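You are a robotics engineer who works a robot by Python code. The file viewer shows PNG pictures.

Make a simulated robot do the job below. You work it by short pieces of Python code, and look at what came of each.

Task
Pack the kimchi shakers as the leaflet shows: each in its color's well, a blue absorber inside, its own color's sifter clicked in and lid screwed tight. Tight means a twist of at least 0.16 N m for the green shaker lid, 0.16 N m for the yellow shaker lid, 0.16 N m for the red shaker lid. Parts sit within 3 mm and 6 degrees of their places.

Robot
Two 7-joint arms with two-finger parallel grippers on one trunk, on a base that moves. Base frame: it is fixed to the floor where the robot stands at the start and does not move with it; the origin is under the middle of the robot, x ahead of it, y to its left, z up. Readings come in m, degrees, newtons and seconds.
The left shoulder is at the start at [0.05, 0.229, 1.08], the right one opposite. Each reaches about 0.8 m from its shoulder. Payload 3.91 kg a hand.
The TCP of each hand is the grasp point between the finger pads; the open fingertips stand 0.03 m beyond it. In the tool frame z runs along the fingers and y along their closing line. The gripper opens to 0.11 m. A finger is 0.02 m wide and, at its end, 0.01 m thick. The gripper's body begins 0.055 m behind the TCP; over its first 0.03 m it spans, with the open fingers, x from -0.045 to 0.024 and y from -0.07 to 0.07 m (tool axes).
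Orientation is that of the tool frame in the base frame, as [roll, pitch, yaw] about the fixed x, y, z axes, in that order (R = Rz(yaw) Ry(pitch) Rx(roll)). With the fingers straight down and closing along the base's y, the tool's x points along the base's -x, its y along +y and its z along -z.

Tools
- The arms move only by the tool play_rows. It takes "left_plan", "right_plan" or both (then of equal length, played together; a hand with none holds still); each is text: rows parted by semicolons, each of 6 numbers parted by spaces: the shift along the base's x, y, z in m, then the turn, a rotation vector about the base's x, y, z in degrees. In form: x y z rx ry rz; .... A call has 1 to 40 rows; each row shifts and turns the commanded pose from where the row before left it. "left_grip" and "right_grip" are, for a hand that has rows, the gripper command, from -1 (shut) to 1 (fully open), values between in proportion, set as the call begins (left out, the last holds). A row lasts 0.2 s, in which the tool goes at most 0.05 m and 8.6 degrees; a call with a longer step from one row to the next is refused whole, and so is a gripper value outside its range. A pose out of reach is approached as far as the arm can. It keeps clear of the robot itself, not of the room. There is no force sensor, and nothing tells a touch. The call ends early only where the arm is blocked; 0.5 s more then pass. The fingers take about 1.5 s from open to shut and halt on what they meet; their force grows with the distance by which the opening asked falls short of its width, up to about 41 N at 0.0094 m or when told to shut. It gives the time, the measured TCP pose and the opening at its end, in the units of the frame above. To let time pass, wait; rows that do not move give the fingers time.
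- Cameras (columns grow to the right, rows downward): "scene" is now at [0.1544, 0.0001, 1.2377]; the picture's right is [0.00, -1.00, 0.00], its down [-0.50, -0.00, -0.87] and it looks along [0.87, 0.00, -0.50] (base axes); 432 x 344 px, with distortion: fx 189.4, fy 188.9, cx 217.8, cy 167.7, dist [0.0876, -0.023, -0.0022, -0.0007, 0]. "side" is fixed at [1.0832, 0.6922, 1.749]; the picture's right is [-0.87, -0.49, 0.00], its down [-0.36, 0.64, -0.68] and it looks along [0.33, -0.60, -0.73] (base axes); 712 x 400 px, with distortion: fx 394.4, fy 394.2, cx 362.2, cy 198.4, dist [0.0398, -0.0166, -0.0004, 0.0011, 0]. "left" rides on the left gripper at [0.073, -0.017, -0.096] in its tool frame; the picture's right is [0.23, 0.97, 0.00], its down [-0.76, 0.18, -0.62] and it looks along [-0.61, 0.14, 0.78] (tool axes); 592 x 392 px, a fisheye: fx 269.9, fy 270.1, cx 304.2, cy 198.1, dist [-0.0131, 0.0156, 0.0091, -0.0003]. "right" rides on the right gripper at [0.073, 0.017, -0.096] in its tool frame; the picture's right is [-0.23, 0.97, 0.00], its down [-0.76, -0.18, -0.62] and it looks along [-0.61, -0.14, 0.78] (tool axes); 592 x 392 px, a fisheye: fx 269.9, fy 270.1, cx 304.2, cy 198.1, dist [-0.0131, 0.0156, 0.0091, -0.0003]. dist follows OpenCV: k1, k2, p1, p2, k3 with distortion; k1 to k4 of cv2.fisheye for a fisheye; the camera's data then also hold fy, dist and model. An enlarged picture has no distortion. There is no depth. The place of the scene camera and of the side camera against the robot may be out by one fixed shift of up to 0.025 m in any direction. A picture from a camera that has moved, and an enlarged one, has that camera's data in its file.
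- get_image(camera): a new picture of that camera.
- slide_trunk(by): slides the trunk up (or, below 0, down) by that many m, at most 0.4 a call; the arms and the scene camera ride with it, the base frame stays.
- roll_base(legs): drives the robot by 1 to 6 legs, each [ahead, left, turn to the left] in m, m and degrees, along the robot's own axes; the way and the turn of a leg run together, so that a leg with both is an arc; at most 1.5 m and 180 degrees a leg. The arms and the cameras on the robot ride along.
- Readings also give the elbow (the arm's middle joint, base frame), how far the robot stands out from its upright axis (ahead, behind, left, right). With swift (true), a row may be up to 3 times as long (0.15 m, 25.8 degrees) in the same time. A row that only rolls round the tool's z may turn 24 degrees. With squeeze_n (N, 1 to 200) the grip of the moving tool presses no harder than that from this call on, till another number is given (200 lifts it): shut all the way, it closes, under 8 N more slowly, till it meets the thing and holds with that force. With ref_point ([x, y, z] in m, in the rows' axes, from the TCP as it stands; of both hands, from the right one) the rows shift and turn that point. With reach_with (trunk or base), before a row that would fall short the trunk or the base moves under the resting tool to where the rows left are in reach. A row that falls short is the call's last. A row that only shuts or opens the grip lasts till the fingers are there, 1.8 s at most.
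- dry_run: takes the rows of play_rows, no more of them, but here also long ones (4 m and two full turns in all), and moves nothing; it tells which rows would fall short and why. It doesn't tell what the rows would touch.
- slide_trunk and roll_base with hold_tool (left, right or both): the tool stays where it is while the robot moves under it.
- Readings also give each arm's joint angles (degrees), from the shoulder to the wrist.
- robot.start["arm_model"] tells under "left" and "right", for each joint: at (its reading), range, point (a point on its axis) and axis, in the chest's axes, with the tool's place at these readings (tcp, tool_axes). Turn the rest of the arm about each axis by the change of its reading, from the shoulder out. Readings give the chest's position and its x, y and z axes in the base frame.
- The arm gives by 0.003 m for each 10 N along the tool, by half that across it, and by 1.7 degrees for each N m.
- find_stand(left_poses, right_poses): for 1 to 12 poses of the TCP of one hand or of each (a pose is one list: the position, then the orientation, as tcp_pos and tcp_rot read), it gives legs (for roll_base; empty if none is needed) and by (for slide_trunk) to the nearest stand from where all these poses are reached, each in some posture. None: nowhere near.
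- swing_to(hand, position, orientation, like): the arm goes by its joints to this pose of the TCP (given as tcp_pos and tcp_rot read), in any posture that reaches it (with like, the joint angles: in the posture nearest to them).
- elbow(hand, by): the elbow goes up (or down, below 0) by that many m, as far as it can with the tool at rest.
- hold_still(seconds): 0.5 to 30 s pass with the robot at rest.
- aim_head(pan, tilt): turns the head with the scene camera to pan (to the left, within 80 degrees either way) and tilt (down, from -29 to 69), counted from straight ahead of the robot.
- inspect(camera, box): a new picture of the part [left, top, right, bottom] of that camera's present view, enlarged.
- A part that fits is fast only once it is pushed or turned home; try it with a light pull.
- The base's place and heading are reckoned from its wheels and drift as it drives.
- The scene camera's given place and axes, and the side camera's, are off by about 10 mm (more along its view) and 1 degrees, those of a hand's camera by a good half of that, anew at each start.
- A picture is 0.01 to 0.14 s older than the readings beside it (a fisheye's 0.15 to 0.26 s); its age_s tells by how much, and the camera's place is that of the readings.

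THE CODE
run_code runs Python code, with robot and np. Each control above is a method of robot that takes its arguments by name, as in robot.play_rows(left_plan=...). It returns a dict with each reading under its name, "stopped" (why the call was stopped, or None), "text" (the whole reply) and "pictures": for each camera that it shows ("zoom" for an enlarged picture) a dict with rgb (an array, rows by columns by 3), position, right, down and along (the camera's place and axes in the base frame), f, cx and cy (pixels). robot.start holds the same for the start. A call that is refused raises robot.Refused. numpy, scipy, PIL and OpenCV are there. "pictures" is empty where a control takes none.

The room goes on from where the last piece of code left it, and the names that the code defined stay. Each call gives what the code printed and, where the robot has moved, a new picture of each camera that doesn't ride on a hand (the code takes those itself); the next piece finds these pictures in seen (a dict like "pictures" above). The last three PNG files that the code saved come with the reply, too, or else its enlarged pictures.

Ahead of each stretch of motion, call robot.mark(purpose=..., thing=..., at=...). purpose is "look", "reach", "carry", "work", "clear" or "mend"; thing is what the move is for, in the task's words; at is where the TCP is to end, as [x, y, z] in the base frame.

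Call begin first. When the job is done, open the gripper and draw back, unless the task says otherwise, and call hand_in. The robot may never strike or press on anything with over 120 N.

Request:
begin()

```text
The code runs in /workdir/runs/start0.
clock: 0.0
left_tcp_pos: [0.3739, 0.1829, 1.073]
left_tcp_rot: [179.9, 0.0, -180.0]
left_gripper_width: 0.1099
left_joint angles: [106.1, 46.2, -73.6, 111.7, 112.0, -111.0, 71.3]
left_elbow: [0.2658, 0.4397, 1.1469]
right_tcp_pos: [0.3229, -0.141, 1.1498]
right_tcp_rot: [180.0, 0.0, -180.0]
right_gripper_width: 0.1101
right_joint angles: [116.5, 37.6, -69.2, 108.9, -54.9, 115.2, -96.5]
right_elbow: [0.2763, -0.4044, 1.2029]
trunk travel left (down, up): [-0.3, 0.203]
robot x, y, heading: [-0.0022, 0.0038, -0.0]
stands out: [0.419, 0.295, 0.505, 0.47]
chest position: [0.0014, 0.0, 1.0804]
chest axes: [[1.0, 0.0, 0.0], [0.0, 1.0, 0.0], [0.0, 0.0, 1.0]]
head pan, tilt: [0.1, 30.1]
at 0 s; pictures: scene, side
```

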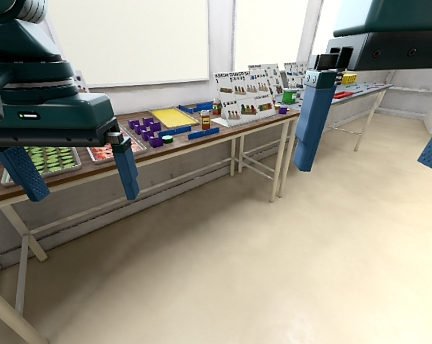

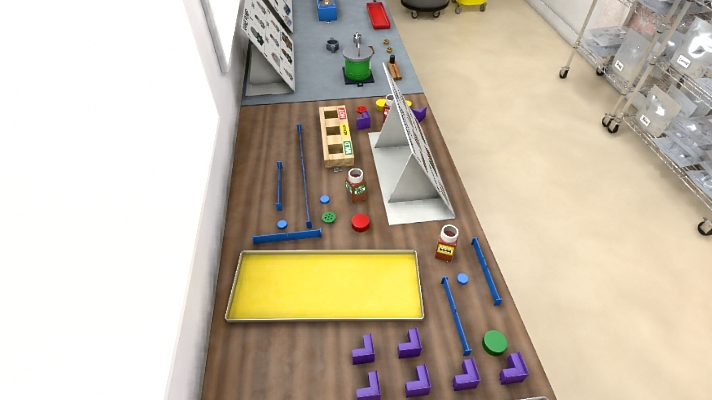

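```python
import numpy as np
from PIL import Image
print(robot.start.keys())
for k,v in robot.start['pictures'].items():
    print(k,{a:(b if a!='rgb' else b.shape) for a,b in v.items()})
print(robot.start['arm_model'])
r=robot.inspect(camera='scene',box=[205,55,295,130])
print(r['text'])
print({a:(b if a!='rgb' else b.shape) for a,b in r['pictures']['zoom'].items()})
r=robot.inspect(camera='side',box=[290,80,460,240])
r=robot.inspect(camera='side',box=[380,200,540,380])
```

```text
dict_keys(['stopped', 'text', 'clock', 'left_tcp_pos', 'left_tcp_rot', 'left_gripper_width', 'left_joint angles', 'left_elbow', 'right_tcp_pos', 'right_tcp_rot', 'right_gripper_width', 'right_joint angles', 'right_elbow', 'trunk travel left (down, up)', 'robot x, y, heading', 'stands out', 'chest position', 'chest axes', 'head pan, tilt', 'pictures', 'arm_model'])
scene {'position': array([1.5440e-01, 1.0000e-04, 1.2377e+00]), 'right': array([ 0.0012, -1.    ,  0.    ]), 'down': array([-5.016e-01, -6.000e-04, -8.651e-01]), 'along': array([ 0.8651,  0.0011, -0.5016]), 'f': 189.4, 'cx': 217.8, 'cy': 167.7, 'fy': 188.9, 'dist': array([ 0.0876, -0.023 , -0.0022, -0.0007,  0.    ]), 'model': 'radial', 'age_s': 0.046, 'rgb': (344, 432, 3)}
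right {'position': array([ 0.2518, -0.1223,  1.2453]), 'right': array([0.229 , 0.9734, 0.0016]), 'down': array([ 0.7614, -0.1802,  0.6227]), 'along': array([ 0.6065, -0.1414, -0.7824]), 'f': 269.9, 'cx': 304.2, 'cy': 198.1, 'fy': 270.1, 'dist': array([-0.0131,  0.0156,  0.0091, -0.0003]), 'model': 'fisheye', 'age_s': 0.183, 'rgb': (392, 592, 3)}
left {'position': array([0.3   , 0.1666, 1.1688]), 'right': array([-0.2267,  0.974 ,  0.0011]), 'down': array([0.7614, 0.1766, 0.6237]), 'along': array([ 0.6073,  0.1422, -0.7816]), 'f': 269.9, 'cx': 304.2, 'cy': 198.1, 'fy': 270.1, 'dist': array([-0.0131,  0.0156,  0.0091, -0.0003]), 'model': 'fisheye', 'age_s': 0.183, 'rgb': (392, 592, 3)}
side {'position': array([1.0832, 0.6922, 1.749 ]), 'right': array([-0.8722, -0.4891,  0.    ]), 'down': array([-0.3568,  0.6363, -0.6839]), 'along': array([ 0.3345, -0.5965, -0.7295]), 'f': 394.4, 'cx': 362.2, 'cy': 198.4, 'fy': 394.2, 'dist': array([ 0.0398, -0.0166, -0.0004,  0.0011,  0.    ]), 'model': 'radial', 'age_s': 0.125, 'rgb': (400, 712, 3)}
{'left': {'at': [106.1, 46.23, -73.61, 111.73, 112.01, -111.05, 71.32], 'range': [[-66.0, 170.0], [-23.0, 147.0], [-147.0, 147.0], [2.0, 144.0], [-164.0, 164.0], [-115.0, 115.0], [-172.0, 172.0]], 'point': [[0.05, 0.1646, 0.0], [0.05, 0.229, 0.0], [0.1118, 0.2962, 0.0178], [0.2678, 0.4396, 0.0687], [0.3132, 0.3632, 0.1102], [0.3743, 0.1829, 0.1835], [0.3743, 0.1829, 0.1285]], 'axis': [[0.0, -1.0, 0.0], [-0.2774, 0.0, 0.9608], [-0.6646, -0.7221, -0.1919], [0.4619, -0.1952, -0.8652], [-0.2995, 0.8838, -0.3593], [-0.9471, -0.321, 0.0], [-0.0001, 0.0002, 1.0]], 'slides': [False, False, False, False, False, False, False], 'tcp': [0.3743, 0.1829, -0.0065], 'tool_axes': [[-1.0, -0.0006, -0.0001], [-0.0006, 1.0, -0.0002], [0.0001, -0.0002, -1.0]]}, 'right':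 {'at': [116.53, 37.6, -69.19, 108.93, -54.87, 115.16, -96.49], 'range': [[-66.0, 170.0], [-23.0, 147.0], [-147.0, 147.0], [2.0, 144.0], [-164.0, 164.0], [-115.0, 115.0], [-172.0, 172.0]], 'point': [[0.05, -0.1646, 0.0], [0.05, -0.229, 0.0], [0.1159, -0.2857, 0.0329], [0.2768, -0.4033, 0.1212], [0.3023, -0.3238, 0.1725], [0.3233, -0.1405, 0.2596], [0.3233, -0.1404, 0.2046]], 'axis': [[0.0, -1.0, 0.0], [0.4466, 0.0, -0.8947], [0.7089, -0.6101, 0.3539], [-0.6114, -0.2814, 0.7396], [0.1026, 0.8985, 0.4268], [-0.9935, 0.1135, -0.0001], [0.0003, 0.0017, -1.0]], 'slides': [False, False, False, False, False, False, False], 'tcp': [0.3233, -0.1402, 0.0696], 'tool_axes': [[-1.0, 0.0006, -0.0003], [0.0005, 1.0, 0.0017], [0.0003, 0.0017, -1.0]]}}
4.73 times; it has an f, cx and cy of its own
{'position': array([1.5440e-01, 1.0000e-04, 1.2377e+00]), 'right': array([ 0.0012, -1.    ,  0.    ]), 'down': array([-5.016e-01, -6.000e-04, -8.651e-01]), 'along': array([ 0.8651,  0.0011, -0.5016]), 'f': 895.8, 'cx': 66.5, 'cy': 518.4, 'age_s': 0.046, 'rgb': (343, 432, 3)}
at 0 s; pictures: 002_zoom.png, 003_zoom.png, 004_zoom.png
```

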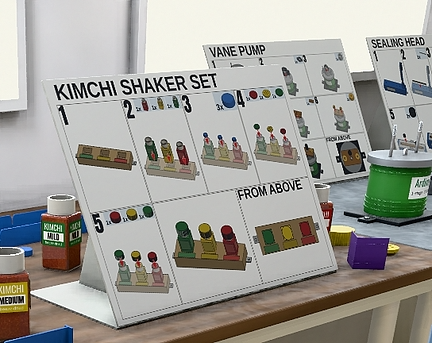

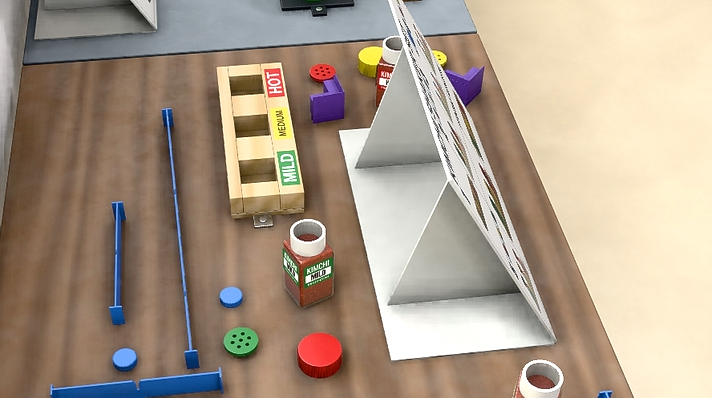

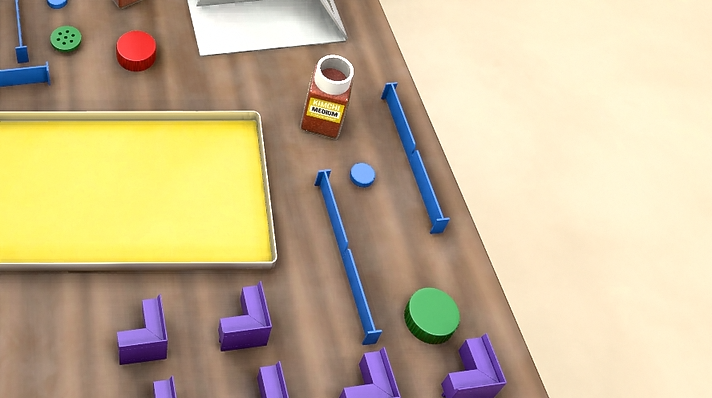

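```python
def zoom(cam,box,name=None,scale=2):
    r=robot.inspect(camera=cam,box=box)
    p=r['pictures']['zoom']
    if name:
        im=Image.fromarray(p['rgb'])
        im=im.resize((im.width*scale,im.height*scale),Image.LANCZOS); im.save(name)
    return p
zoom('scene',[212,68,250,100],'a.png')
zoom('scene',[235,68,275,100],'b.png')
zoom('scene',[220,92,278,126],'c.png')
```

```text
at 0 s; pictures: a.png, b.png, c.png
```

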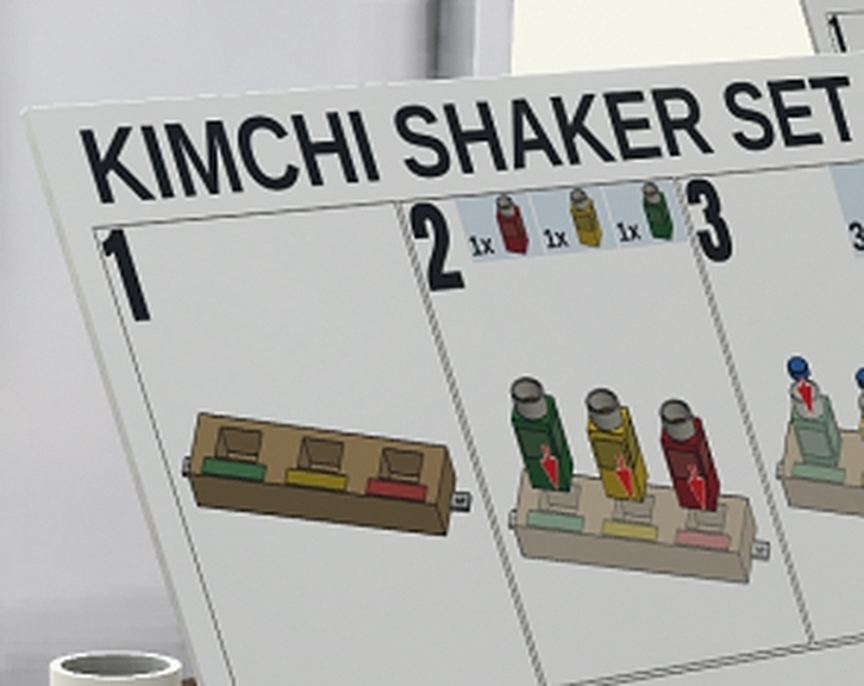

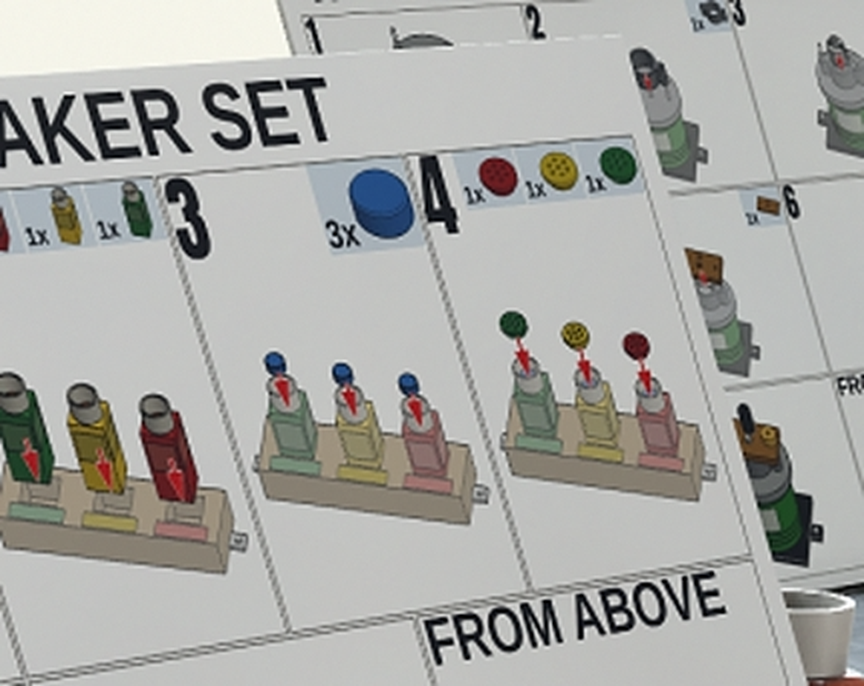

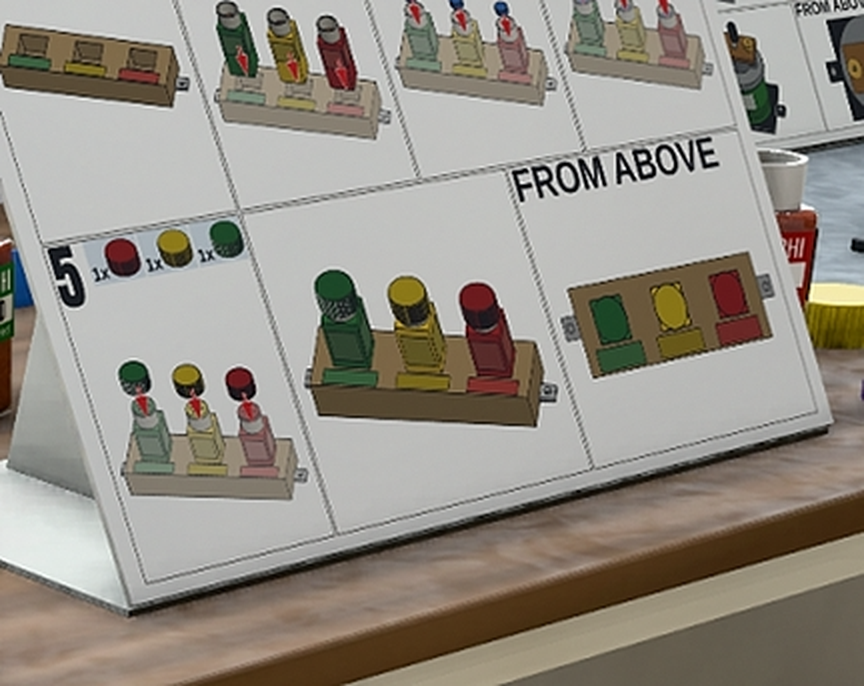

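```python
import cv2
def ray(p,u,v):
    m=p.get('model')
    if 'dist' in p and m is not None:
        K=np.array([[p['f'],0,p['cx']],[0,p.get('fy',p['f']),p['cy']],[0,0,1.]])
        pt=np.array([[[u,v]]],float)
        if m=='fisheye': x,y=cv2.fisheye.undistortPoints(pt,K,np.array(p['dist'],float))[0,0]
        else: x,y=cv2.undistortPoints(pt,K,np.array(p['dist'],float))[0,0]
    else:
        x=(u-p['cx'])/p['f']; y=(v-p['cy'])/p.get('fy',p['f'])
    d=x*np.array(p['right'])+y*np.array(p['down'])+np.array(p['along'])
    return np.array(p['position'],float),d/np.linalg.norm(d)
def onz(p,u,v,z):
    o,d=ray(p,u,v); return o+d*(z-o[2])/d[2]
def proj(p,X):
    X=np.atleast_2d(np.array(X,float))-np.array(p['position'])
    c=np.stack([X@p['right'],X@p['down'],X@p['along']],1)
    m=p.get('model')
    K=np.array([[p['f'],0,p['cx']],[0,p.get('fy',p['f']),p['cy']],[0,0,1.]])
    if m=='fisheye': uv=cv2.fisheye.projectPoints(c[:,None,:],np.zeros(3),np.zeros(3),K,np.array(p['dist'],float))[0][:,0]
    elif m is not None and 'dist' in p: uv=cv2.projectPoints(c,np.zeros(3),np.zeros(3),K,np.array(p['dist'],float))[0][:,0]
    else: uv=np.stack([c[:,0]/c[:,2]*K[0,0]+K[0,2],c[:,1]/c[:,2]*K[1,1]+K[1,2]],1)
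    return uv
def tri(*obs):
    A=np.zeros((3,3));b=np.zeros(3);R=[]
    for p,u,v in obs:
        o,d=ray(p,u,v);M=np.eye(3)-np.outer(d,d);A+=M;b+=M@o;R.append((o,M))
    X=np.linalg.solve(A,b)
    return X,[float(np.linalg.norm(M@(X-o))) for o,M in R]
np.set_printoptions(precision=4,suppress=True)
z1=zoom('scene',[150,90,225,150],'a.png')
z2=zoom('side',[320,150,520,365],'b.png')
z3=zoom('side',[310,85,440,175],'c.png')
for z in (z1,z2,z3): print(z['rgb'].shape,z['f'],z['cx'],z['cy'])
```

```text
(343, 432, 3) 1098.5 389.3 444.4
(398, 712, 3) 732.8 249.6 89.7
(398, 712, 3) 1748.5 299.5 501.2
at 0 s; pictures: a.png, b.png, c.png
```

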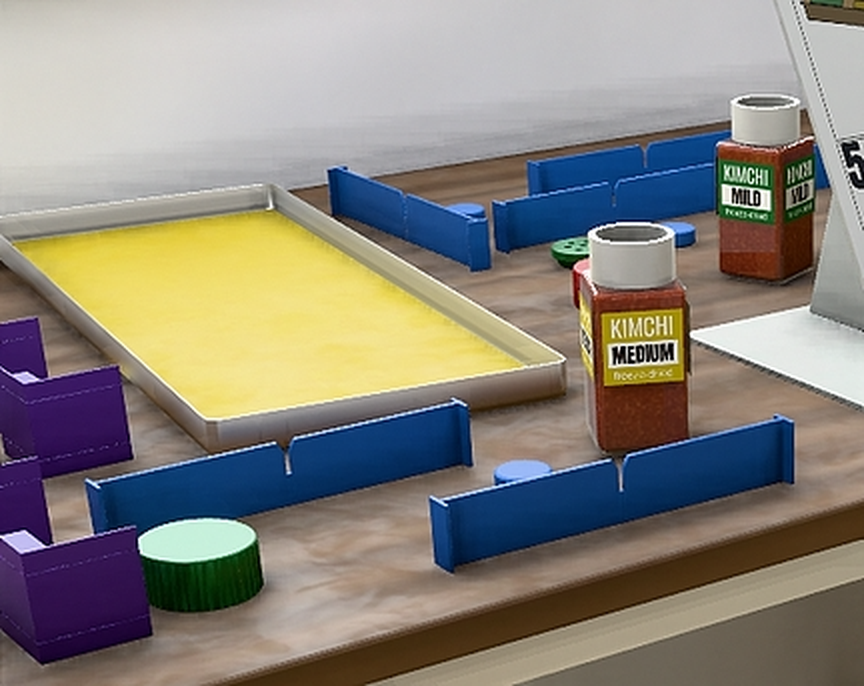

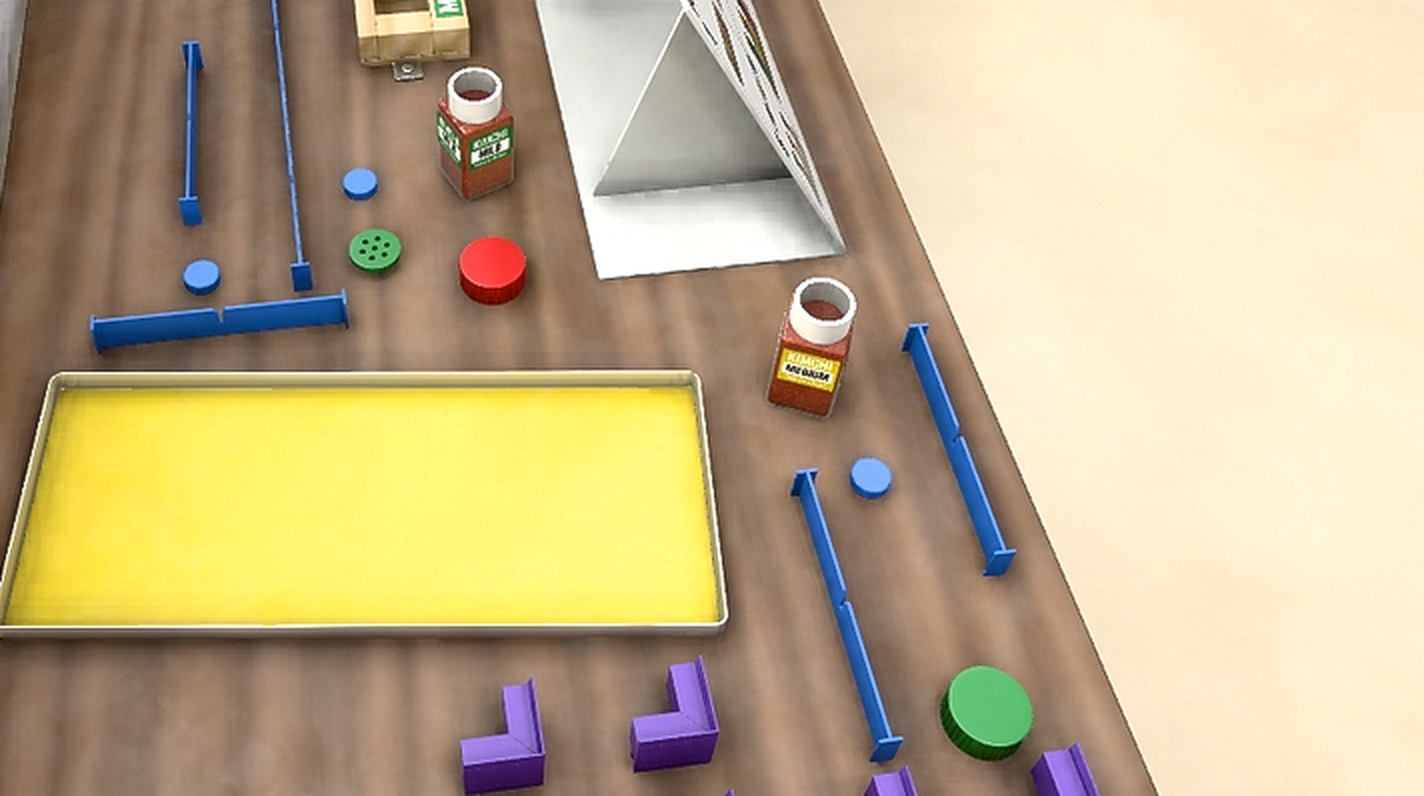

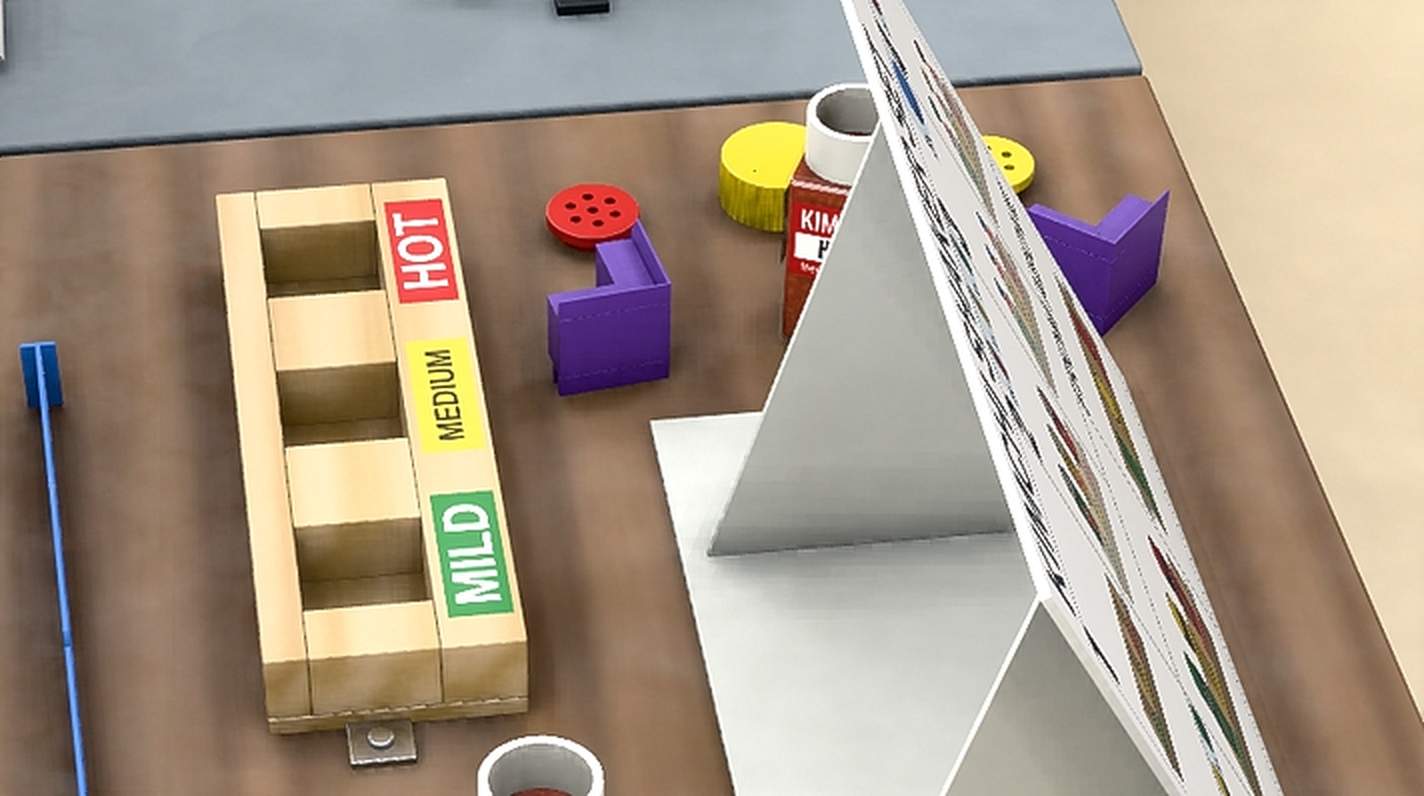

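```python
def S(p,u,v,s=2): return (p,(u+.5)/s-.5,(v+.5)/s-.5)
pairs={'medtop':((632,233),(825,300)),'mildtop':((765,102),(475,85)),'glid':((198,539),(989,704)),'abs':((523,468),(871,475)),
'leafbase':((690,334),(600,279)),'abs2':((675,227),(360,181)),'abs3':((466,207),(201,274)),'gs':((577,245),(375,248)),'traycorner':((208,418),(724,624)),'tc2':((563,358),(698,374)),'tc3':((270,185),(55,375))}
for k,(a,b) in pairs.items():
    X,e=tri(S(z1,*a),S(z2,*b)); print(k,X,np.round(e,4))
```

```text
medtop [1.1898 0.0672 0.9919] [0.0033 0.0033]
mildtop [1.4898 0.0068 0.9962] [0.0046 0.0046]
glid [1.0095 0.2375 0.9104] [0.0033 0.0033]
abs [1.1231 0.1165 0.9012] [0.0028 0.0028]
leafbase [1.358  0.0492 0.8958] [0.0021 0.0021]
abs2 [1.5619 0.0642 0.9073] [0.0045 0.0045]
abs3 [1.6123 0.2017 0.9081] [0.0047 0.0047]
gs [1.5122 0.1204 0.9095] [0.0063 0.0063]
traycorner [1.1648 0.2681 0.9114] [0.0037 0.0037]
tc2 [1.254  0.1081 0.9143] [0.0039 0.0039]
tc3 [1.6375 0.3311 0.9176] [0.007 0.007]
at 0 s; pictures: none, as the robot has not moved
```

```python
side=robot.start['pictures']['side']; scene=robot.start['pictures']['scene']
ZT=0.893
e1=onz(side,553,399,ZT); e2=onz(side,421,93,ZT); b1=onz(side,201,399,ZT); b2=onz(side,241,105,ZT)
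print(e1,e2,b1,b2)
d=e2-e1; print(np.degrees(np.arctan2(d[1],d[0])),np.linalg.norm(d))
d=b2-b1; print(np.degrees(np.arctan2(d[1],d[0])))
d=b2-e2; print(np.degrees(np.arctan2(d[1],d[0])),np.linalg.norm(d))
def ortho(p,z,c,ang,w,h,res):
    # c centre; ang = heading of picture's up
    a=np.radians(ang); up=np.array([np.cos(a),np.sin(a),0]); rt=np.array([np.sin(a),-np.cos(a),0])
    W,H=int(w/res),int(h/res)
    uu,vv=np.meshgrid((np.arange(W)-W/2+.5)*res,(np.arange(H)-H/2+.5)*res)
    P=np.array([c[0],c[1],z])+uu[...,None]*rt-vv[...,None]*up
    uv=proj(p,P.reshape(-1,3)).reshape(H,W,2).astype(np.float32)
    return cv2.remap(p['rgb'],uv[...,0],uv[...,1],cv2.INTER_CUBIC)
im=ortho(side,ZT,(1.55,-0.05),33,1.5,0.9,0.001)
Image.fromarray(im).save('a.png')
```

```text
[0.8763 0.2848 0.893 ] [ 1.5524 -0.619   0.893 ] [1.488  0.6293 0.893 ] [ 2.1156 -0.2068  0.893 ]
-53.19661419300226 1.128719776194342
-53.10807733779462
36.20451908152376 0.6978549604845391
at 0 s; pictures: a.png
```

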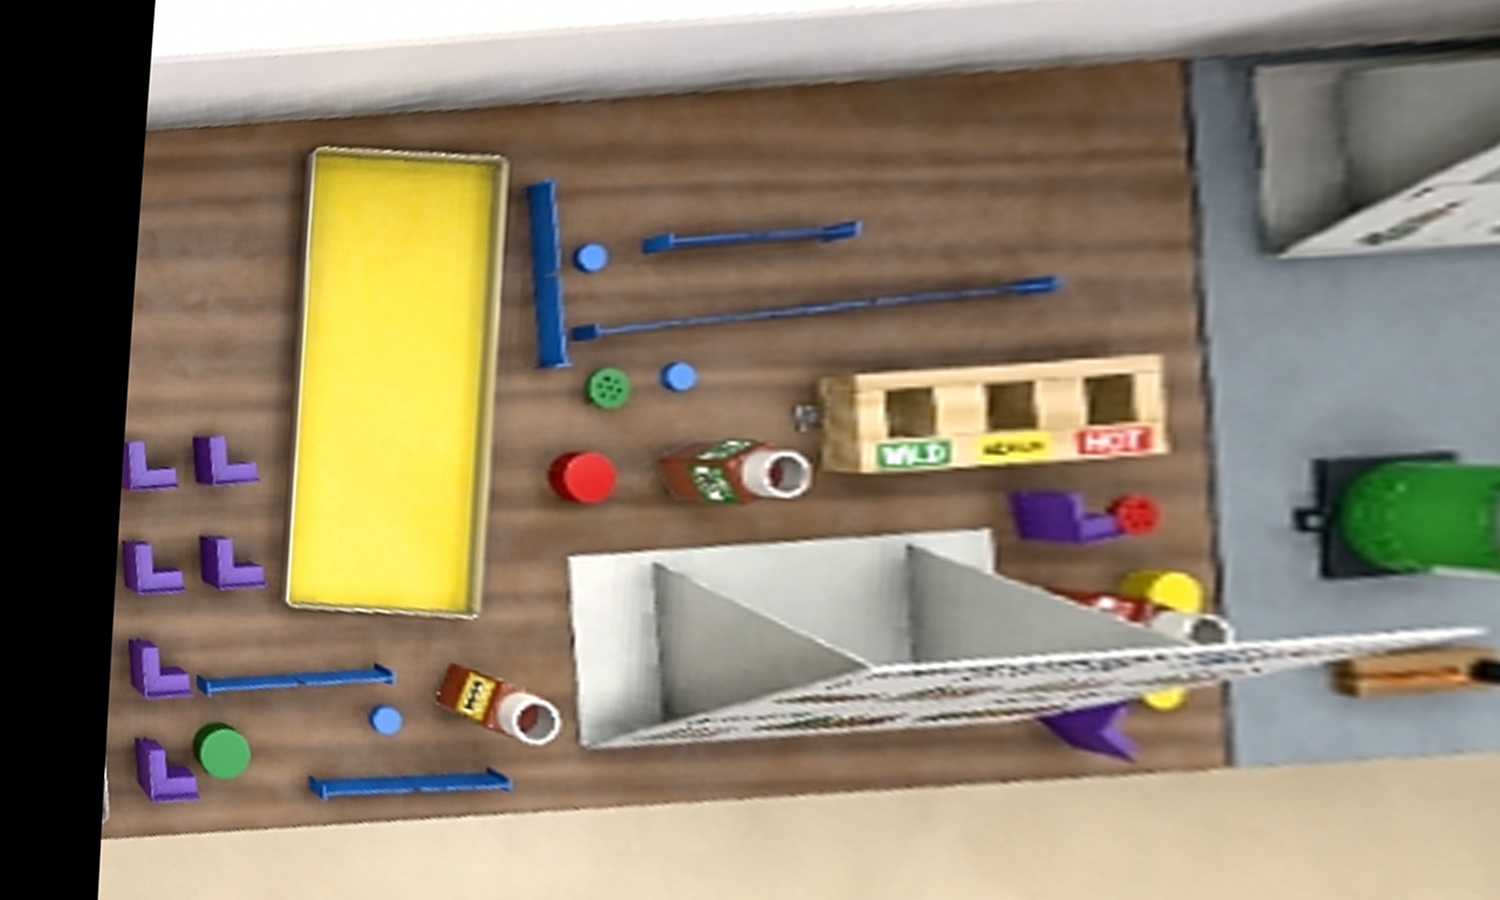

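```python
TH=36.8
A=np.array([np.cos(np.radians(TH)),np.sin(np.radians(TH)),0]); L=np.array([-A[1],A[0],0]); O=np.array([e2[0],e2[1],0])
def T(X): X=np.array(X)-O; return np.array([X@A,X@L,X[2]])
def W(d,s,z): return O+d*A+s*L+np.array([0,0,z])
z4=zoom('scene',[205,55,295,130])
z5=zoom('side',[360,50,470,230],'a.png')
print(z5['rgb'].shape)
for k,(a,b) in pairs.items():
    X,e=tri(S(z1,*a),S(z2,*b)); print(k,T(X))
print('robot',T([0,0,0]))
for k,(u,v,z) in {'rack_fl_bot':(527,712,ZT),'rack_bl_bot':(270,733,ZT),'rsift':(592,210,ZT+.01),'ylid':(772,152,ZT+.02),'hot':(850,110,0.995),'ysift':(995,160,ZT+.01),'purple1':(668,378,ZT),'purple2':(1105,335,ZT),'leafcorner':(651,421,ZT)}.items():
    print(k,T(onz(*S(z3,u,v),z)))
for zz in (0.93,0.94,0.95):
  print(zz,[T(onz(*S(z3,u,v),zz)) for u,v in [(525,641),(264,662),(216,195),(444,178)]])
```

```text
(398, 712, 3)
medtop [0.1207 0.7666 0.9919]
mildtop [0.3247 0.5386 0.9962]
glid [0.0782 1.011  0.9104]
abs [0.0967 0.8461 0.9012]
leafbase [0.2446 0.6515 0.8958]
abs2 [0.4168 0.5414 0.9073]
abs3 [0.5395 0.6213 0.9081]
gs [0.4106 0.6161 0.9095]
traycorner [0.221  0.9426 0.9114]
tc2 [0.1965 0.7609 0.9143]
tc3 [0.6372 0.7098 0.9176]
robot [-0.8723  1.4256  0.    ]
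rack_fl_bot [0.3119 0.3881 0.893 ]
rack_bl_bot [0.4053 0.3871 0.893 ]
rsift [0.2492 0.0905 0.903 ]
ylid [0.1697 0.0727 0.913 ]
hot [0.1585 0.1715 0.995 ]
ysift [0.0732 0.0761 0.903 ]
purple1 [0.2321 0.1967 0.893 ]
purple2 [0.0509 0.1915 0.893 ]
leafcorner [0.2429 0.2237 0.893 ]
0.93 [array([0.3124, 0.3915, 0.93  ]), array([0.4051, 0.3906, 0.93  ]), array([0.4057, 0.0993, 0.93  ]), array([0.3118, 0.0994, 0.93  ])]
0.94 [array([0.3136, 0.4029, 0.94  ]), array([0.4052, 0.4021, 0.94  ]), array([0.4057, 0.1144, 0.94  ]), array([0.313 , 0.1144, 0.94  ])]
0.95 [array([0.3148, 0.4144, 0.95  ]), array([0.4053, 0.4136, 0.95  ]), array([0.4058, 0.1294, 0.95  ]), array([0.3142, 0.1294, 0.95  ])]
at 0 s; pictures: a.png
```

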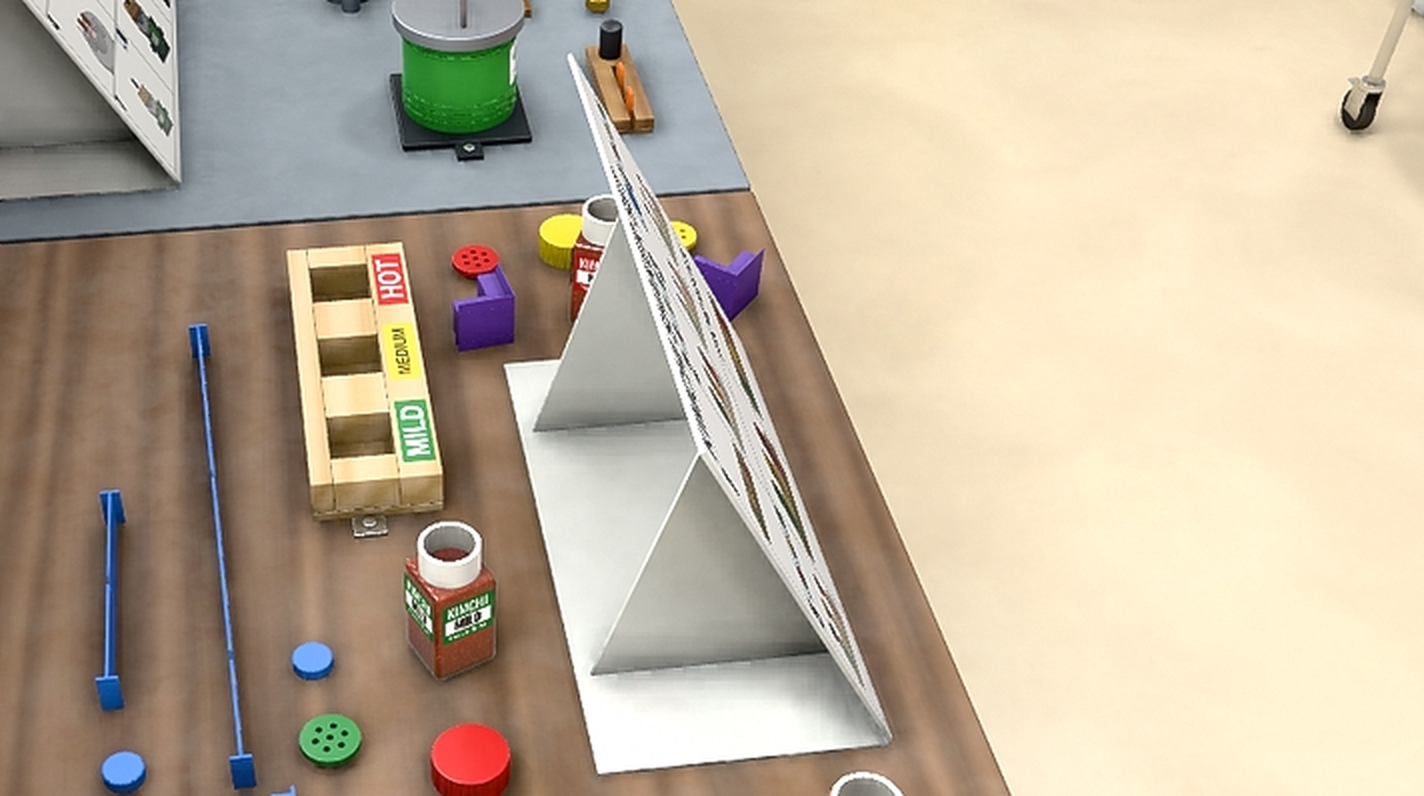

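```python
for k,(a,b) in {'topL':((42,80),(702,452)),'topR':((284,65),(571,55)),'botL':((118,328),(889,741))}.items():
    X,e=tri((z4,*a),S(z5,*b)); print(k,T(X),e)
print(T(onz(z4,338,270,ZT)))
for nm,(u,v,z) in {'redlid':(492,263,ZT+.02),'b1a':(302,290,ZT),'b2a':(190,225,ZT),'b2b':(192,68,ZT),'b3a':(97,352,ZT),'b3b':(347,328,ZT),'b4a':(912,350,ZT),'b4b':(996,575,ZT),'b5a':(803,497,ZT),'b5b':(884,762,ZT)}.items(): print(nm,T(onz(*S(z2,u,v),z)))
import inspect as _i
print([m for m in dir(robot) if not m.startswith('_')])
def pose(d,s,z,yaw): return list(W(d,s,z))+[180,0,yaw]
for hand in ('left','right'):
  for P in [(0.36,0.35,1.0),(0.36,0.25,1.0),(0.36,0.15,1.0)]:
    r=robot.find_stand(**{hand+'_poses':[pose(*P,TH-180)]}); print(hand,P,r['text'])
```

```text
topL [0.2046 0.6559 1.1572] [0.0024200401583049803, 0.00242004015830509]
topR [0.203  0.238  1.1586] [0.0019045093396924475, 0.0019045093396923495]
botL [0.0572 0.651  0.8957] [0.003566104836302656, 0.0035661048363025034]
[0.0727 0.2223 0.893 ]
redlid [0.3239 0.6371 0.913 ]
b1a [0.4661 0.628  0.893 ]
b2a [0.5499 0.5516 0.893 ]
b2b [0.5504 0.3696 0.893 ]
b3a [0.6149 0.6661 0.893 ]
b3b [0.4348 0.668  0.893 ]
b4a [0.0316 0.7412 0.893 ]
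b4b [0.0355 0.92   0.893 ]
b5a [0.1424 0.8486 0.893 ]
b5b [0.1433 1.0262 0.893 ]
['Refused', 'start']
left (0.36, 0.35, 1.0) legs: [[1.125, -0.45, 0.0]]
by: 0.0
left (0.36, 0.25, 1.0) legs: [[1.2, -0.525, 0.0]]
by: 0.0
left (0.36, 0.15, 1.0) legs: [[1.2, -0.525, 0.0], [0.0, 0.0, -15.0]]
by: 0.0
right (0.36, 0.35, 1.0) legs: [[0.975, -0.225, 0.0], [0.0, 0.0, 60.0]]
by: 0.0
right (0.36, 0.25, 1.0) legs: [[1.125, -0.3, 0.0], [0.0, 0.0, 30.0]]
by: 0.1
right (0.36, 0.15, 1.0) legs: [[1.05, -0.3, 0.0], [0.0, 0.0, 60.0]]
by: 0.1
at 0 s; pictures: scene, side
```

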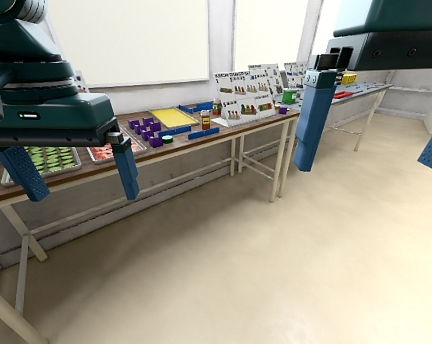

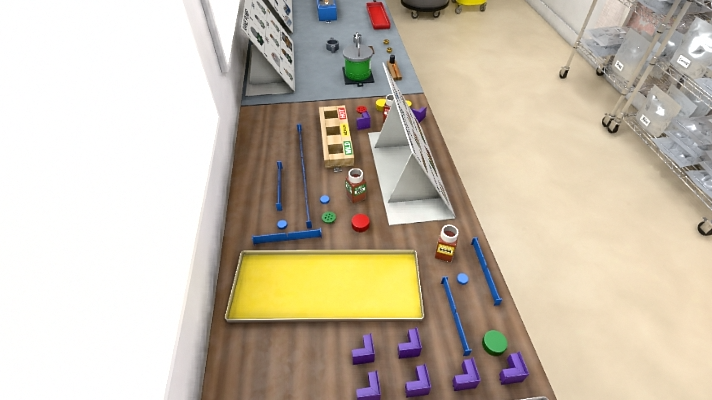

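```python
from scipy.spatial.transform import Rotation as Rot
from scipy.optimize import least_squares
AM=robot.start['arm_model']
def fk(hand,q):
    m=AM[hand]; R=np.eye(3); t=np.zeros(3); pts=[]
    for i in range(7):
        p=np.array(m['point'][i]); a=np.array(m['axis'][i]); a=a/np.linalg.norm(a)
        pts.append(R@p+t)
        th=np.radians(q[i]-m['at'][i]); K=np.array([[0,-a[2],a[1]],[a[2],0,-a[0]],[-a[1],a[0],0]])
        Ri=np.eye(3)+np.sin(th)*K+(1-np.cos(th))*K@K
        t=t+R@(p-Ri@p); R=R@Ri
    return R@np.array(m['tcp'])+t, R@np.array(m['tool_axes']).T, np.array(pts)
for h in ('left','right'):
    print(fk(h,[0]*7)); 
    ims=robot.get_image(camera=h)['pictures'][h]
    Image.fromarray(ims['rgb']).resize((1184,784),Image.LANCZOS).save(h+'.png')
print(robot.dry_run(left_plan='0.05 0 0 0 0 0'))
```

```text
(array([ 0.0501,  0.2291, -0.8   ]), array([[-1.    ,  0.0001,  0.0002],
       [ 0.0001,  1.    ,  0.0001],
       [-0.0002,  0.0001, -1.    ]]), array([[ 0.05  ,  0.1646,  0.    ],
       [ 0.05  ,  0.229 ,  0.    ],
       [ 0.05  ,  0.229 , -0.093 ],
       [ 0.07  ,  0.229 , -0.31  ],
       [ 0.0501,  0.229 , -0.4061],
       [ 0.0501,  0.229 , -0.61  ],
       [ 0.0501,  0.229 , -0.665 ]]))
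(array([ 0.05 , -0.229, -0.8  ]), array([[-1.    , -0.0001,  0.0001],
       [ 0.    ,  1.    , -0.    ],
       [-0.0001, -0.    , -1.    ]]), array([[ 0.05  , -0.1646,  0.    ],
       [ 0.05  , -0.229 ,  0.    ],
       [ 0.05  , -0.229 , -0.093 ],
       [ 0.07  , -0.229 , -0.31  ],
       [ 0.0501, -0.229 , -0.406 ],
       [ 0.0501, -0.2289, -0.61  ],
       [ 0.0501, -0.2289, -0.665 ]]))
{'stopped': None, 'text': 'every row is in reach', 'every row is in reach': '', 'pictures': {}}
at 0 s; pictures: scene, side, left.png, right.png
```

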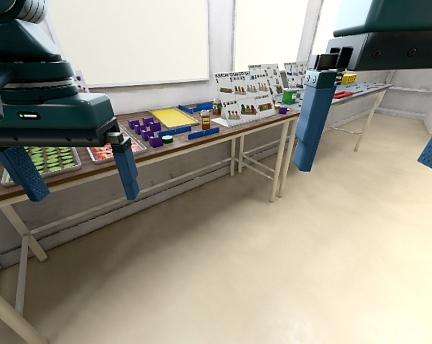

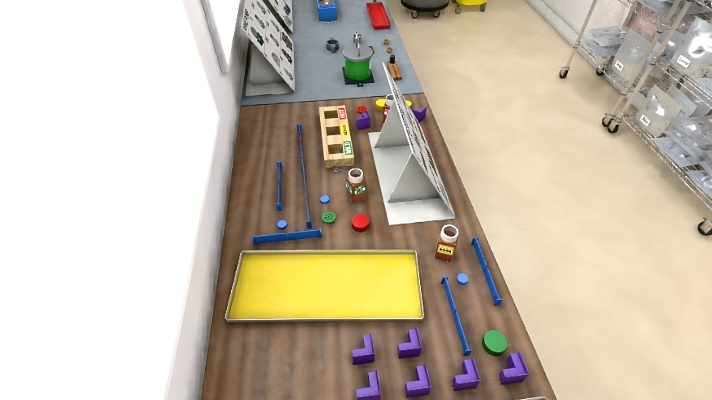

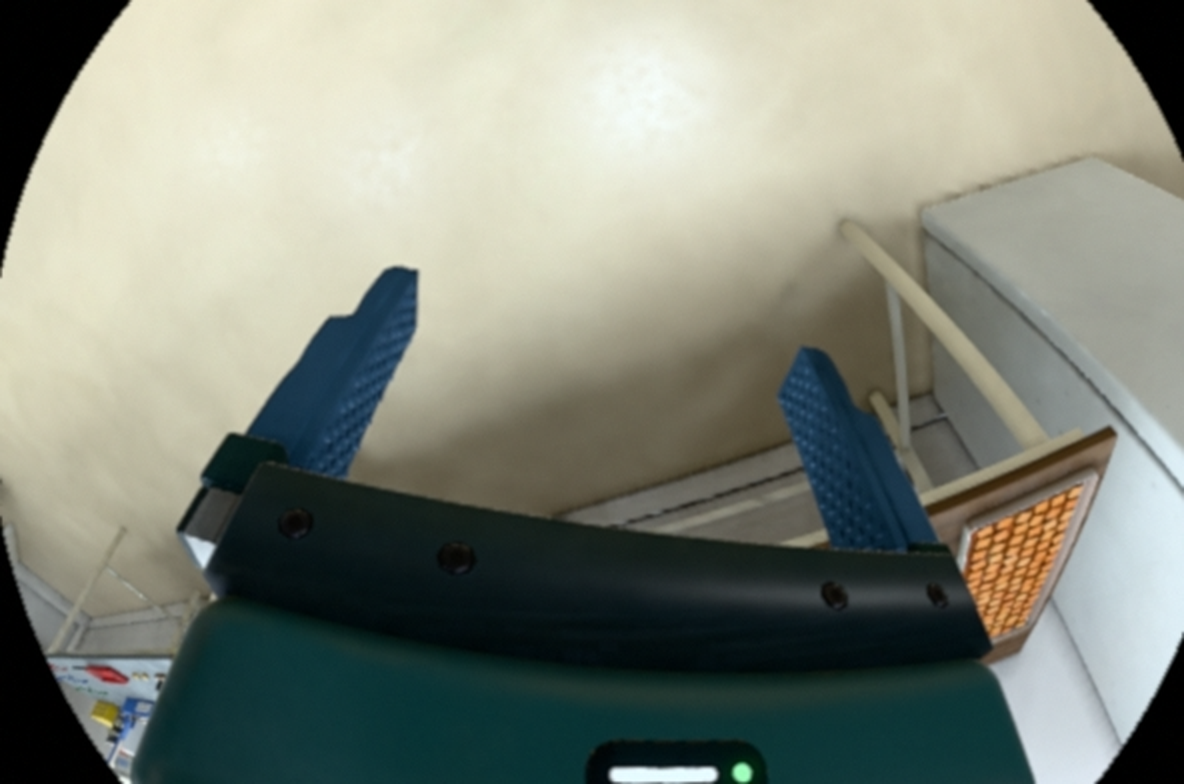

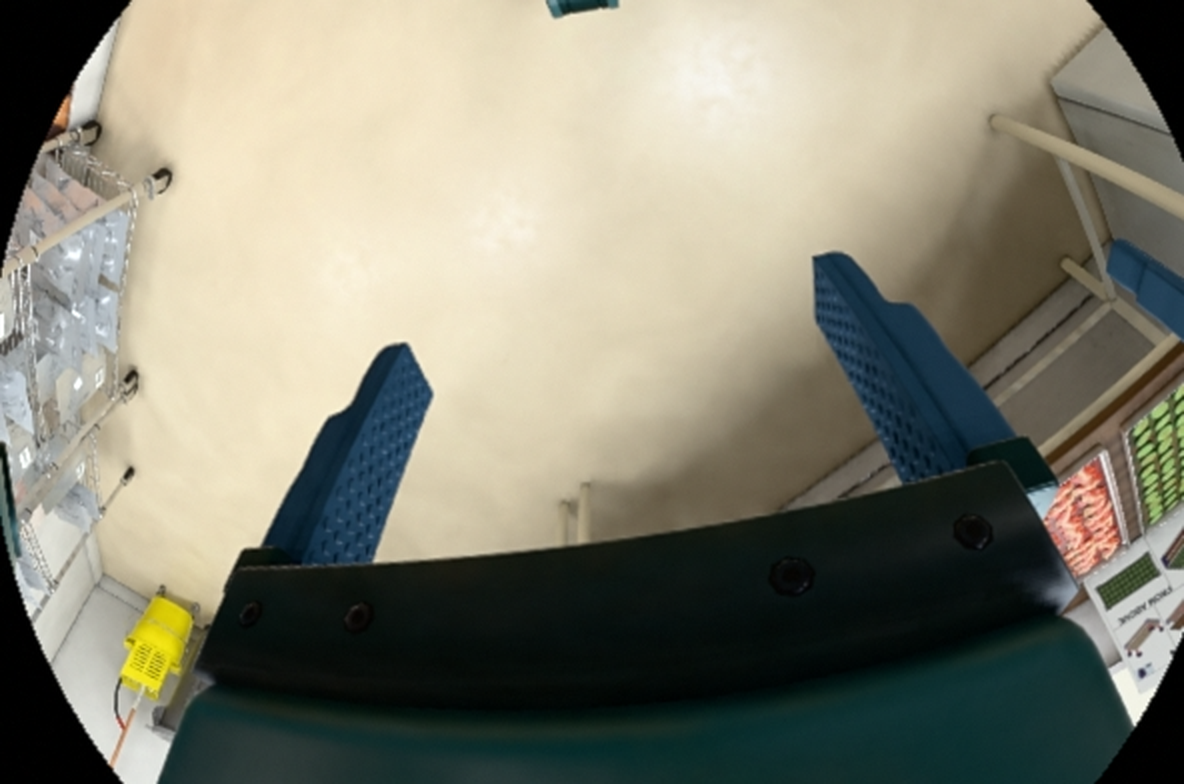

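```python
for uv in [(563,78),(607,128),(697,208)]: print('shelf',T(onz(side,*uv,0)))
print('table leg', T(onz(scene,271,201,0)),T(onz(scene,278,197,0)),T(onz(scene,46,343,0)))
def Rz(a): return Rot.from_euler('z',a,degrees=True).as_matrix()
def Rdown(yaw,tilt=0,tdir=0):
    # fingers down; yaw = heading in which the hand camera looks (tool -x); tilt: fingertips lean toward heading tdir
    R=Rz(yaw)@np.array([[-1,0,0],[0,1,0],[0,0,-1.]])
    ax=np.array([np.sin(np.radians(tdir)),-np.cos(np.radians(tdir)),0])
    return Rot.from_rotvec(ax*np.radians(tilt)).as_matrix()@R
def elbow_pos(S_,Wr,hand,sw):
    # sw: 0 = elbow straight up, 90 = outward
    l1=np.hypot(.31,.02); l2=np.hypot(.30,.02); v=Wr-S_; D=np.linalg.norm(v); n=v/D
    if D>l1+l2-0.003: return None
    a=(l1*l1-l2*l2+D*D)/(2*D); h=np.sqrt(l1*l1-a*a)
    up=np.array([0,0,1.])-n[2]*n; up/=np.linalg.norm(up); out=np.cross(up,n)*(1 if hand=='left' else -1)
    return S_+a*n+h*(np.cos(np.radians(sw))*up+np.sin(np.radians(sw))*out)
LF=np.array([[0.058+(0.204-0.058)*t,s,0.895+(1.158-0.895)*t] for t in np.linspace(0,1,28) for s in np.linspace(0.228,0.656,44)])
def segd(P,a,b):
    ab=b-a; t=np.clip((P-a)@ab/(ab@ab),0,1); return np.linalg.norm(P-(a+t[:,None]*ab),axis=1).min()
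tasks={'left':{'mild':(0.325,0.539,0.985),'med':(0.12,0.767,0.985),'ab1':(0.097,0.846,0.925),'ab2':(0.417,0.541,0.925),'ab3':(0.54,0.621,0.925),'gs':(0.41,0.616,0.925),'rl':(0.324,0.637,0.925),'gl':(0.078,1.011,0.925),'wG':(0.365,0.33,1.0),'wY':(0.365,0.245,1.0),'wR':(0.365,0.16,1.0)},
'right':{'hot':(0.158,0.17,0.985),'rs':(0.249,0.09,0.925),'ys':(0.073,0.076,0.925),'yl':(0.17,0.073,0.925),'wG':(0.365,0.33,1.0),'wY':(0.365,0.245,1.0),'wR':(0.365,0.16,1.0)}}
def evalstand(d,s,h,zc=1.283,sws=(45,70)):
    print('stand',d,s,h)
    for hand in tasks:
        S_=np.array([d,s,zc])+Rz(h)@np.array([0.05,0.229 if hand=='left' else -0.229,0])
        out=[]
        for k,P in tasks[hand].items():
            Wr=np.array(P)+[0,0,0.19]; D=np.linalg.norm(Wr-S_); cl=[]
            for sw in sws:
                E=elbow_pos(S_,Wr,hand,sw)
                cl.append('--' if E is None else '%d'%(1000*min(segd(LF,S_,E),segd(LF,E,Wr))))
            out.append('%s %.3f(%s)'%(k,D,'/'.join(cl)))
        print('  ',hand,' '.join(out))
for st in [(-0.2,0.42,0),(-0.2,0.38,-20),(-0.16,0.38,-20),(-0.2,0.40,-30),(-0.2,0.45,-45),(-0.2,0.55,-45)]: evalstand(*st)
```

```text
shelf [-1.6491 -1.4434  0.    ]
shelf [-1.6347 -0.7509  0.    ]
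shelf [-1.7248  0.037   0.    ]
table leg [0.1161 0.029  0.    ] [ 0.1153 -0.0777  0.    ] [0.0919 1.746  0.    ]
stand -0.2 0.42 0
   left mild 0.499(96/77) med 0.314(137/137) ab1 0.358(203/203) ab2 0.601(50/36) ab3 0.711(--/--) gs 0.586(64/50) rl 0.503(65/61) gl 0.460(366/366) wG 0.613(--/--) wY 0.661(--/--) wR 0.716(--/--)
   right hot 0.327(75/75) rs 0.445(150/150) ys 0.302(178/178) yl 0.380(155/155) wG 0.541(117/95) wY 0.526(123/112) wR 0.524(153/150)
stand -0.2 0.38 -20
   left mild 0.416(110/90) med 0.292(137/137) ab1 0.360(203/203) ab2 0.521(117/79) ab3 0.639(--/--) gs 0.514(110/87) rl 0.437(77/67) gl 0.489(304/304) wG 0.513(142/124) wY 0.559(129/112) wR 0.614(--/--)
   right hot 0.405(75/75) rs 0.512(150/150) ys 0.355(178/178) yl 0.441(155/155) wG 0.630(--/--) wY 0.611(--/--) wR 0.604(113/113)
stand -0.16 0.38 -20
   left mild 0.378(116/99) med 0.267(137/137) ab1 0.343(203/203) ab2 0.483(140/102) ab3 0.600(87/69) gs 0.477(131/107) rl 0.400(87/76) gl 0.478(269/269) wG 0.480(155/137) wY 0.529(148/128) wR 0.586(121/106)
   right hot 0.366(75/75) rs 0.475(150/150) ys 0.321(178/178) yl 0.405(155/155) wG 0.593(88/75) wY 0.572(105/97) wR 0.564(144/142)
stand -0.2 0.4 -30
   left mild 0.384(114/96) med 0.275(137/137) ab1 0.349(203/203) ab2 0.490(135/97) ab3 0.608(71/61) gs 0.484(126/102) rl 0.408(85/73) gl 0.484(275/275) wG 0.483(153/136) wY 0.531(146/127) wR 0.588(117/103)
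   right hot 0.443(75/75) rs 0.553(146/149) ys 0.396(178/178) yl 0.483(155/155) wG 0.661(--/--) wY 0.647(--/--) wR 0.643(--/--)
stand -0.2 0.45 -45
   left mild 0.347(119/106) med 0.251(137/137) ab1 0.333(203/203) ab2 0.453(156/119) ab3 0.570(117/89) gs 0.447(144/121) rl 0.372(94/82) gl 0.473(241/241) wG 0.452(161/138) wY 0.504(158/132) wR 0.563(143/119)
   right hot 0.503(75/75) rs 0.621(--/--) ys 0.468(178/178) yl 0.554(155/155) wG 0.702(--/--) wY 0.698(--/--) wR 0.704(--/--)
stand -0.2 0.55 -45
   left mild 0.371(121/119) med 0.187(137/137) ab1 0.259(203/203) ab2 0.472(159/138) ab3 0.571(128/115) gs 0.450(163/153) rl 0.370(109/105) gl 0.383(242/242) wG 0.514(157/130) wY 0.575(137/115) wR 0.641(--/--)
   right hot 0.529(75/75) rs 0.655(--/--) ys 0.514(178/178) yl 0.594(151/152) wG 0.698(--/--) wY 0.706(--/--) wR 0.724(--/--)
at 0 s; pictures: none, as the robot has not moved
```

```python
def leg_to(cur,tgt):
    th=np.radians(tgt[2]-cur[2]); dp=Rz(-cur[2])[:2,:2]@(np.array(tgt[:2])-np.array(cur[:2]))
    if abs(th)>1e-4:
        V=np.array([[np.sin(th)/th,-(1-np.cos(th))/th],[(1-np.cos(th))/th,np.sin(th)/th]]); dp=np.linalg.solve(V,dp)
    return [float(dp[0]),float(dp[1]),float(np.degrees(th))]
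P=W(-0.42,0.475,0); lg=leg_to(robot.start['robot x, y, heading'],[P[0],P[1],TH-20]); print(P,lg)
robot.mark(purpose='reach',thing='green shaker',at=[float(x) for x in W(0.325,0.539,0.985)])
r=robot.slide_trunk(by=0.2); print(r['text'])
r=robot.roll_base(legs=[lg]); print(r['text'])
```

```text
[ 0.9316 -0.4902  0.    ] [0.8546786761390628, -0.627360544594101, 16.799999999999997]
clock: 3.1
left_tcp_pos: [0.374, 0.1839, 1.2733]
left_tcp_rot: [179.9, 0.0, -180.0]
left_gripper_width: 0.1099
left_joint angles: [106.1, 46.2, -73.5, 111.7, 112.1, -111.2, 71.4]
left_elbow: [0.266, 0.4397, 1.3468]
right_tcp_pos: [0.3242, -0.1408, 1.3493]
right_tcp_rot: [180.0, 0.0, 179.9]
right_gripper_width: 0.1101
right_joint angles: [116.6, 37.6, -69.3, 108.9, -54.8, 115.1, -96.5]
right_elbow: [0.2771, -0.4044, 1.4009]
trunk travel left (down, up): [-0.5, 0.003]
robot x, y, heading: [-0.0022, 0.0038, -0.0]
stands out: [0.419, 0.295, 0.505, 0.47]
chest position: [0.0005, -0.0007, 1.2784]
chest axes: [[1.0, 0.0, -0.0002], [0.0, 1.0, 0.0], [0.0002, 0.0, 1.0]]
head pan, tilt: [0.1, 30.1]
clock: 9.1
left_tcp_pos: [1.2522, -0.1974, 1.2738]
left_tcp_rot: [179.9, 0.0, -161.9]
left_gripper_width: 0.1099
left_joint angles: [106.2, 46.2, -73.5, 111.6, 112.1, -111.2, 71.4]
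left_elbow: [1.071, 0.0134, 1.3496]
right_tcp_pos: [1.3035, -0.5196, 1.3492]
right_tcp_rot: [179.8, 0.0, -161.9]
right_gripper_width: 0.1101
right_joint angles: [116.7, 37.6, -69.3, 108.8, -54.8, 115.2, -96.5]
right_elbow: [1.3428, -0.7816, 1.403]
trunk travel left (down, up): [-0.499, 0.004]
robot x, y, heading: [0.9523, -0.4852, 18.4]
stands out: [0.419, 0.295, 0.505, 0.47]
chest position: [0.9527, -0.487, 1.2793]
chest axes: [[0.9502, 0.3116, 0.0005], [-0.3116, 0.9502, 0.0], [-0.0005, -0.0002, 1.0]]
head pan, tilt: [0.1, 30.1]
at 9 s; pictures: scene, side
```

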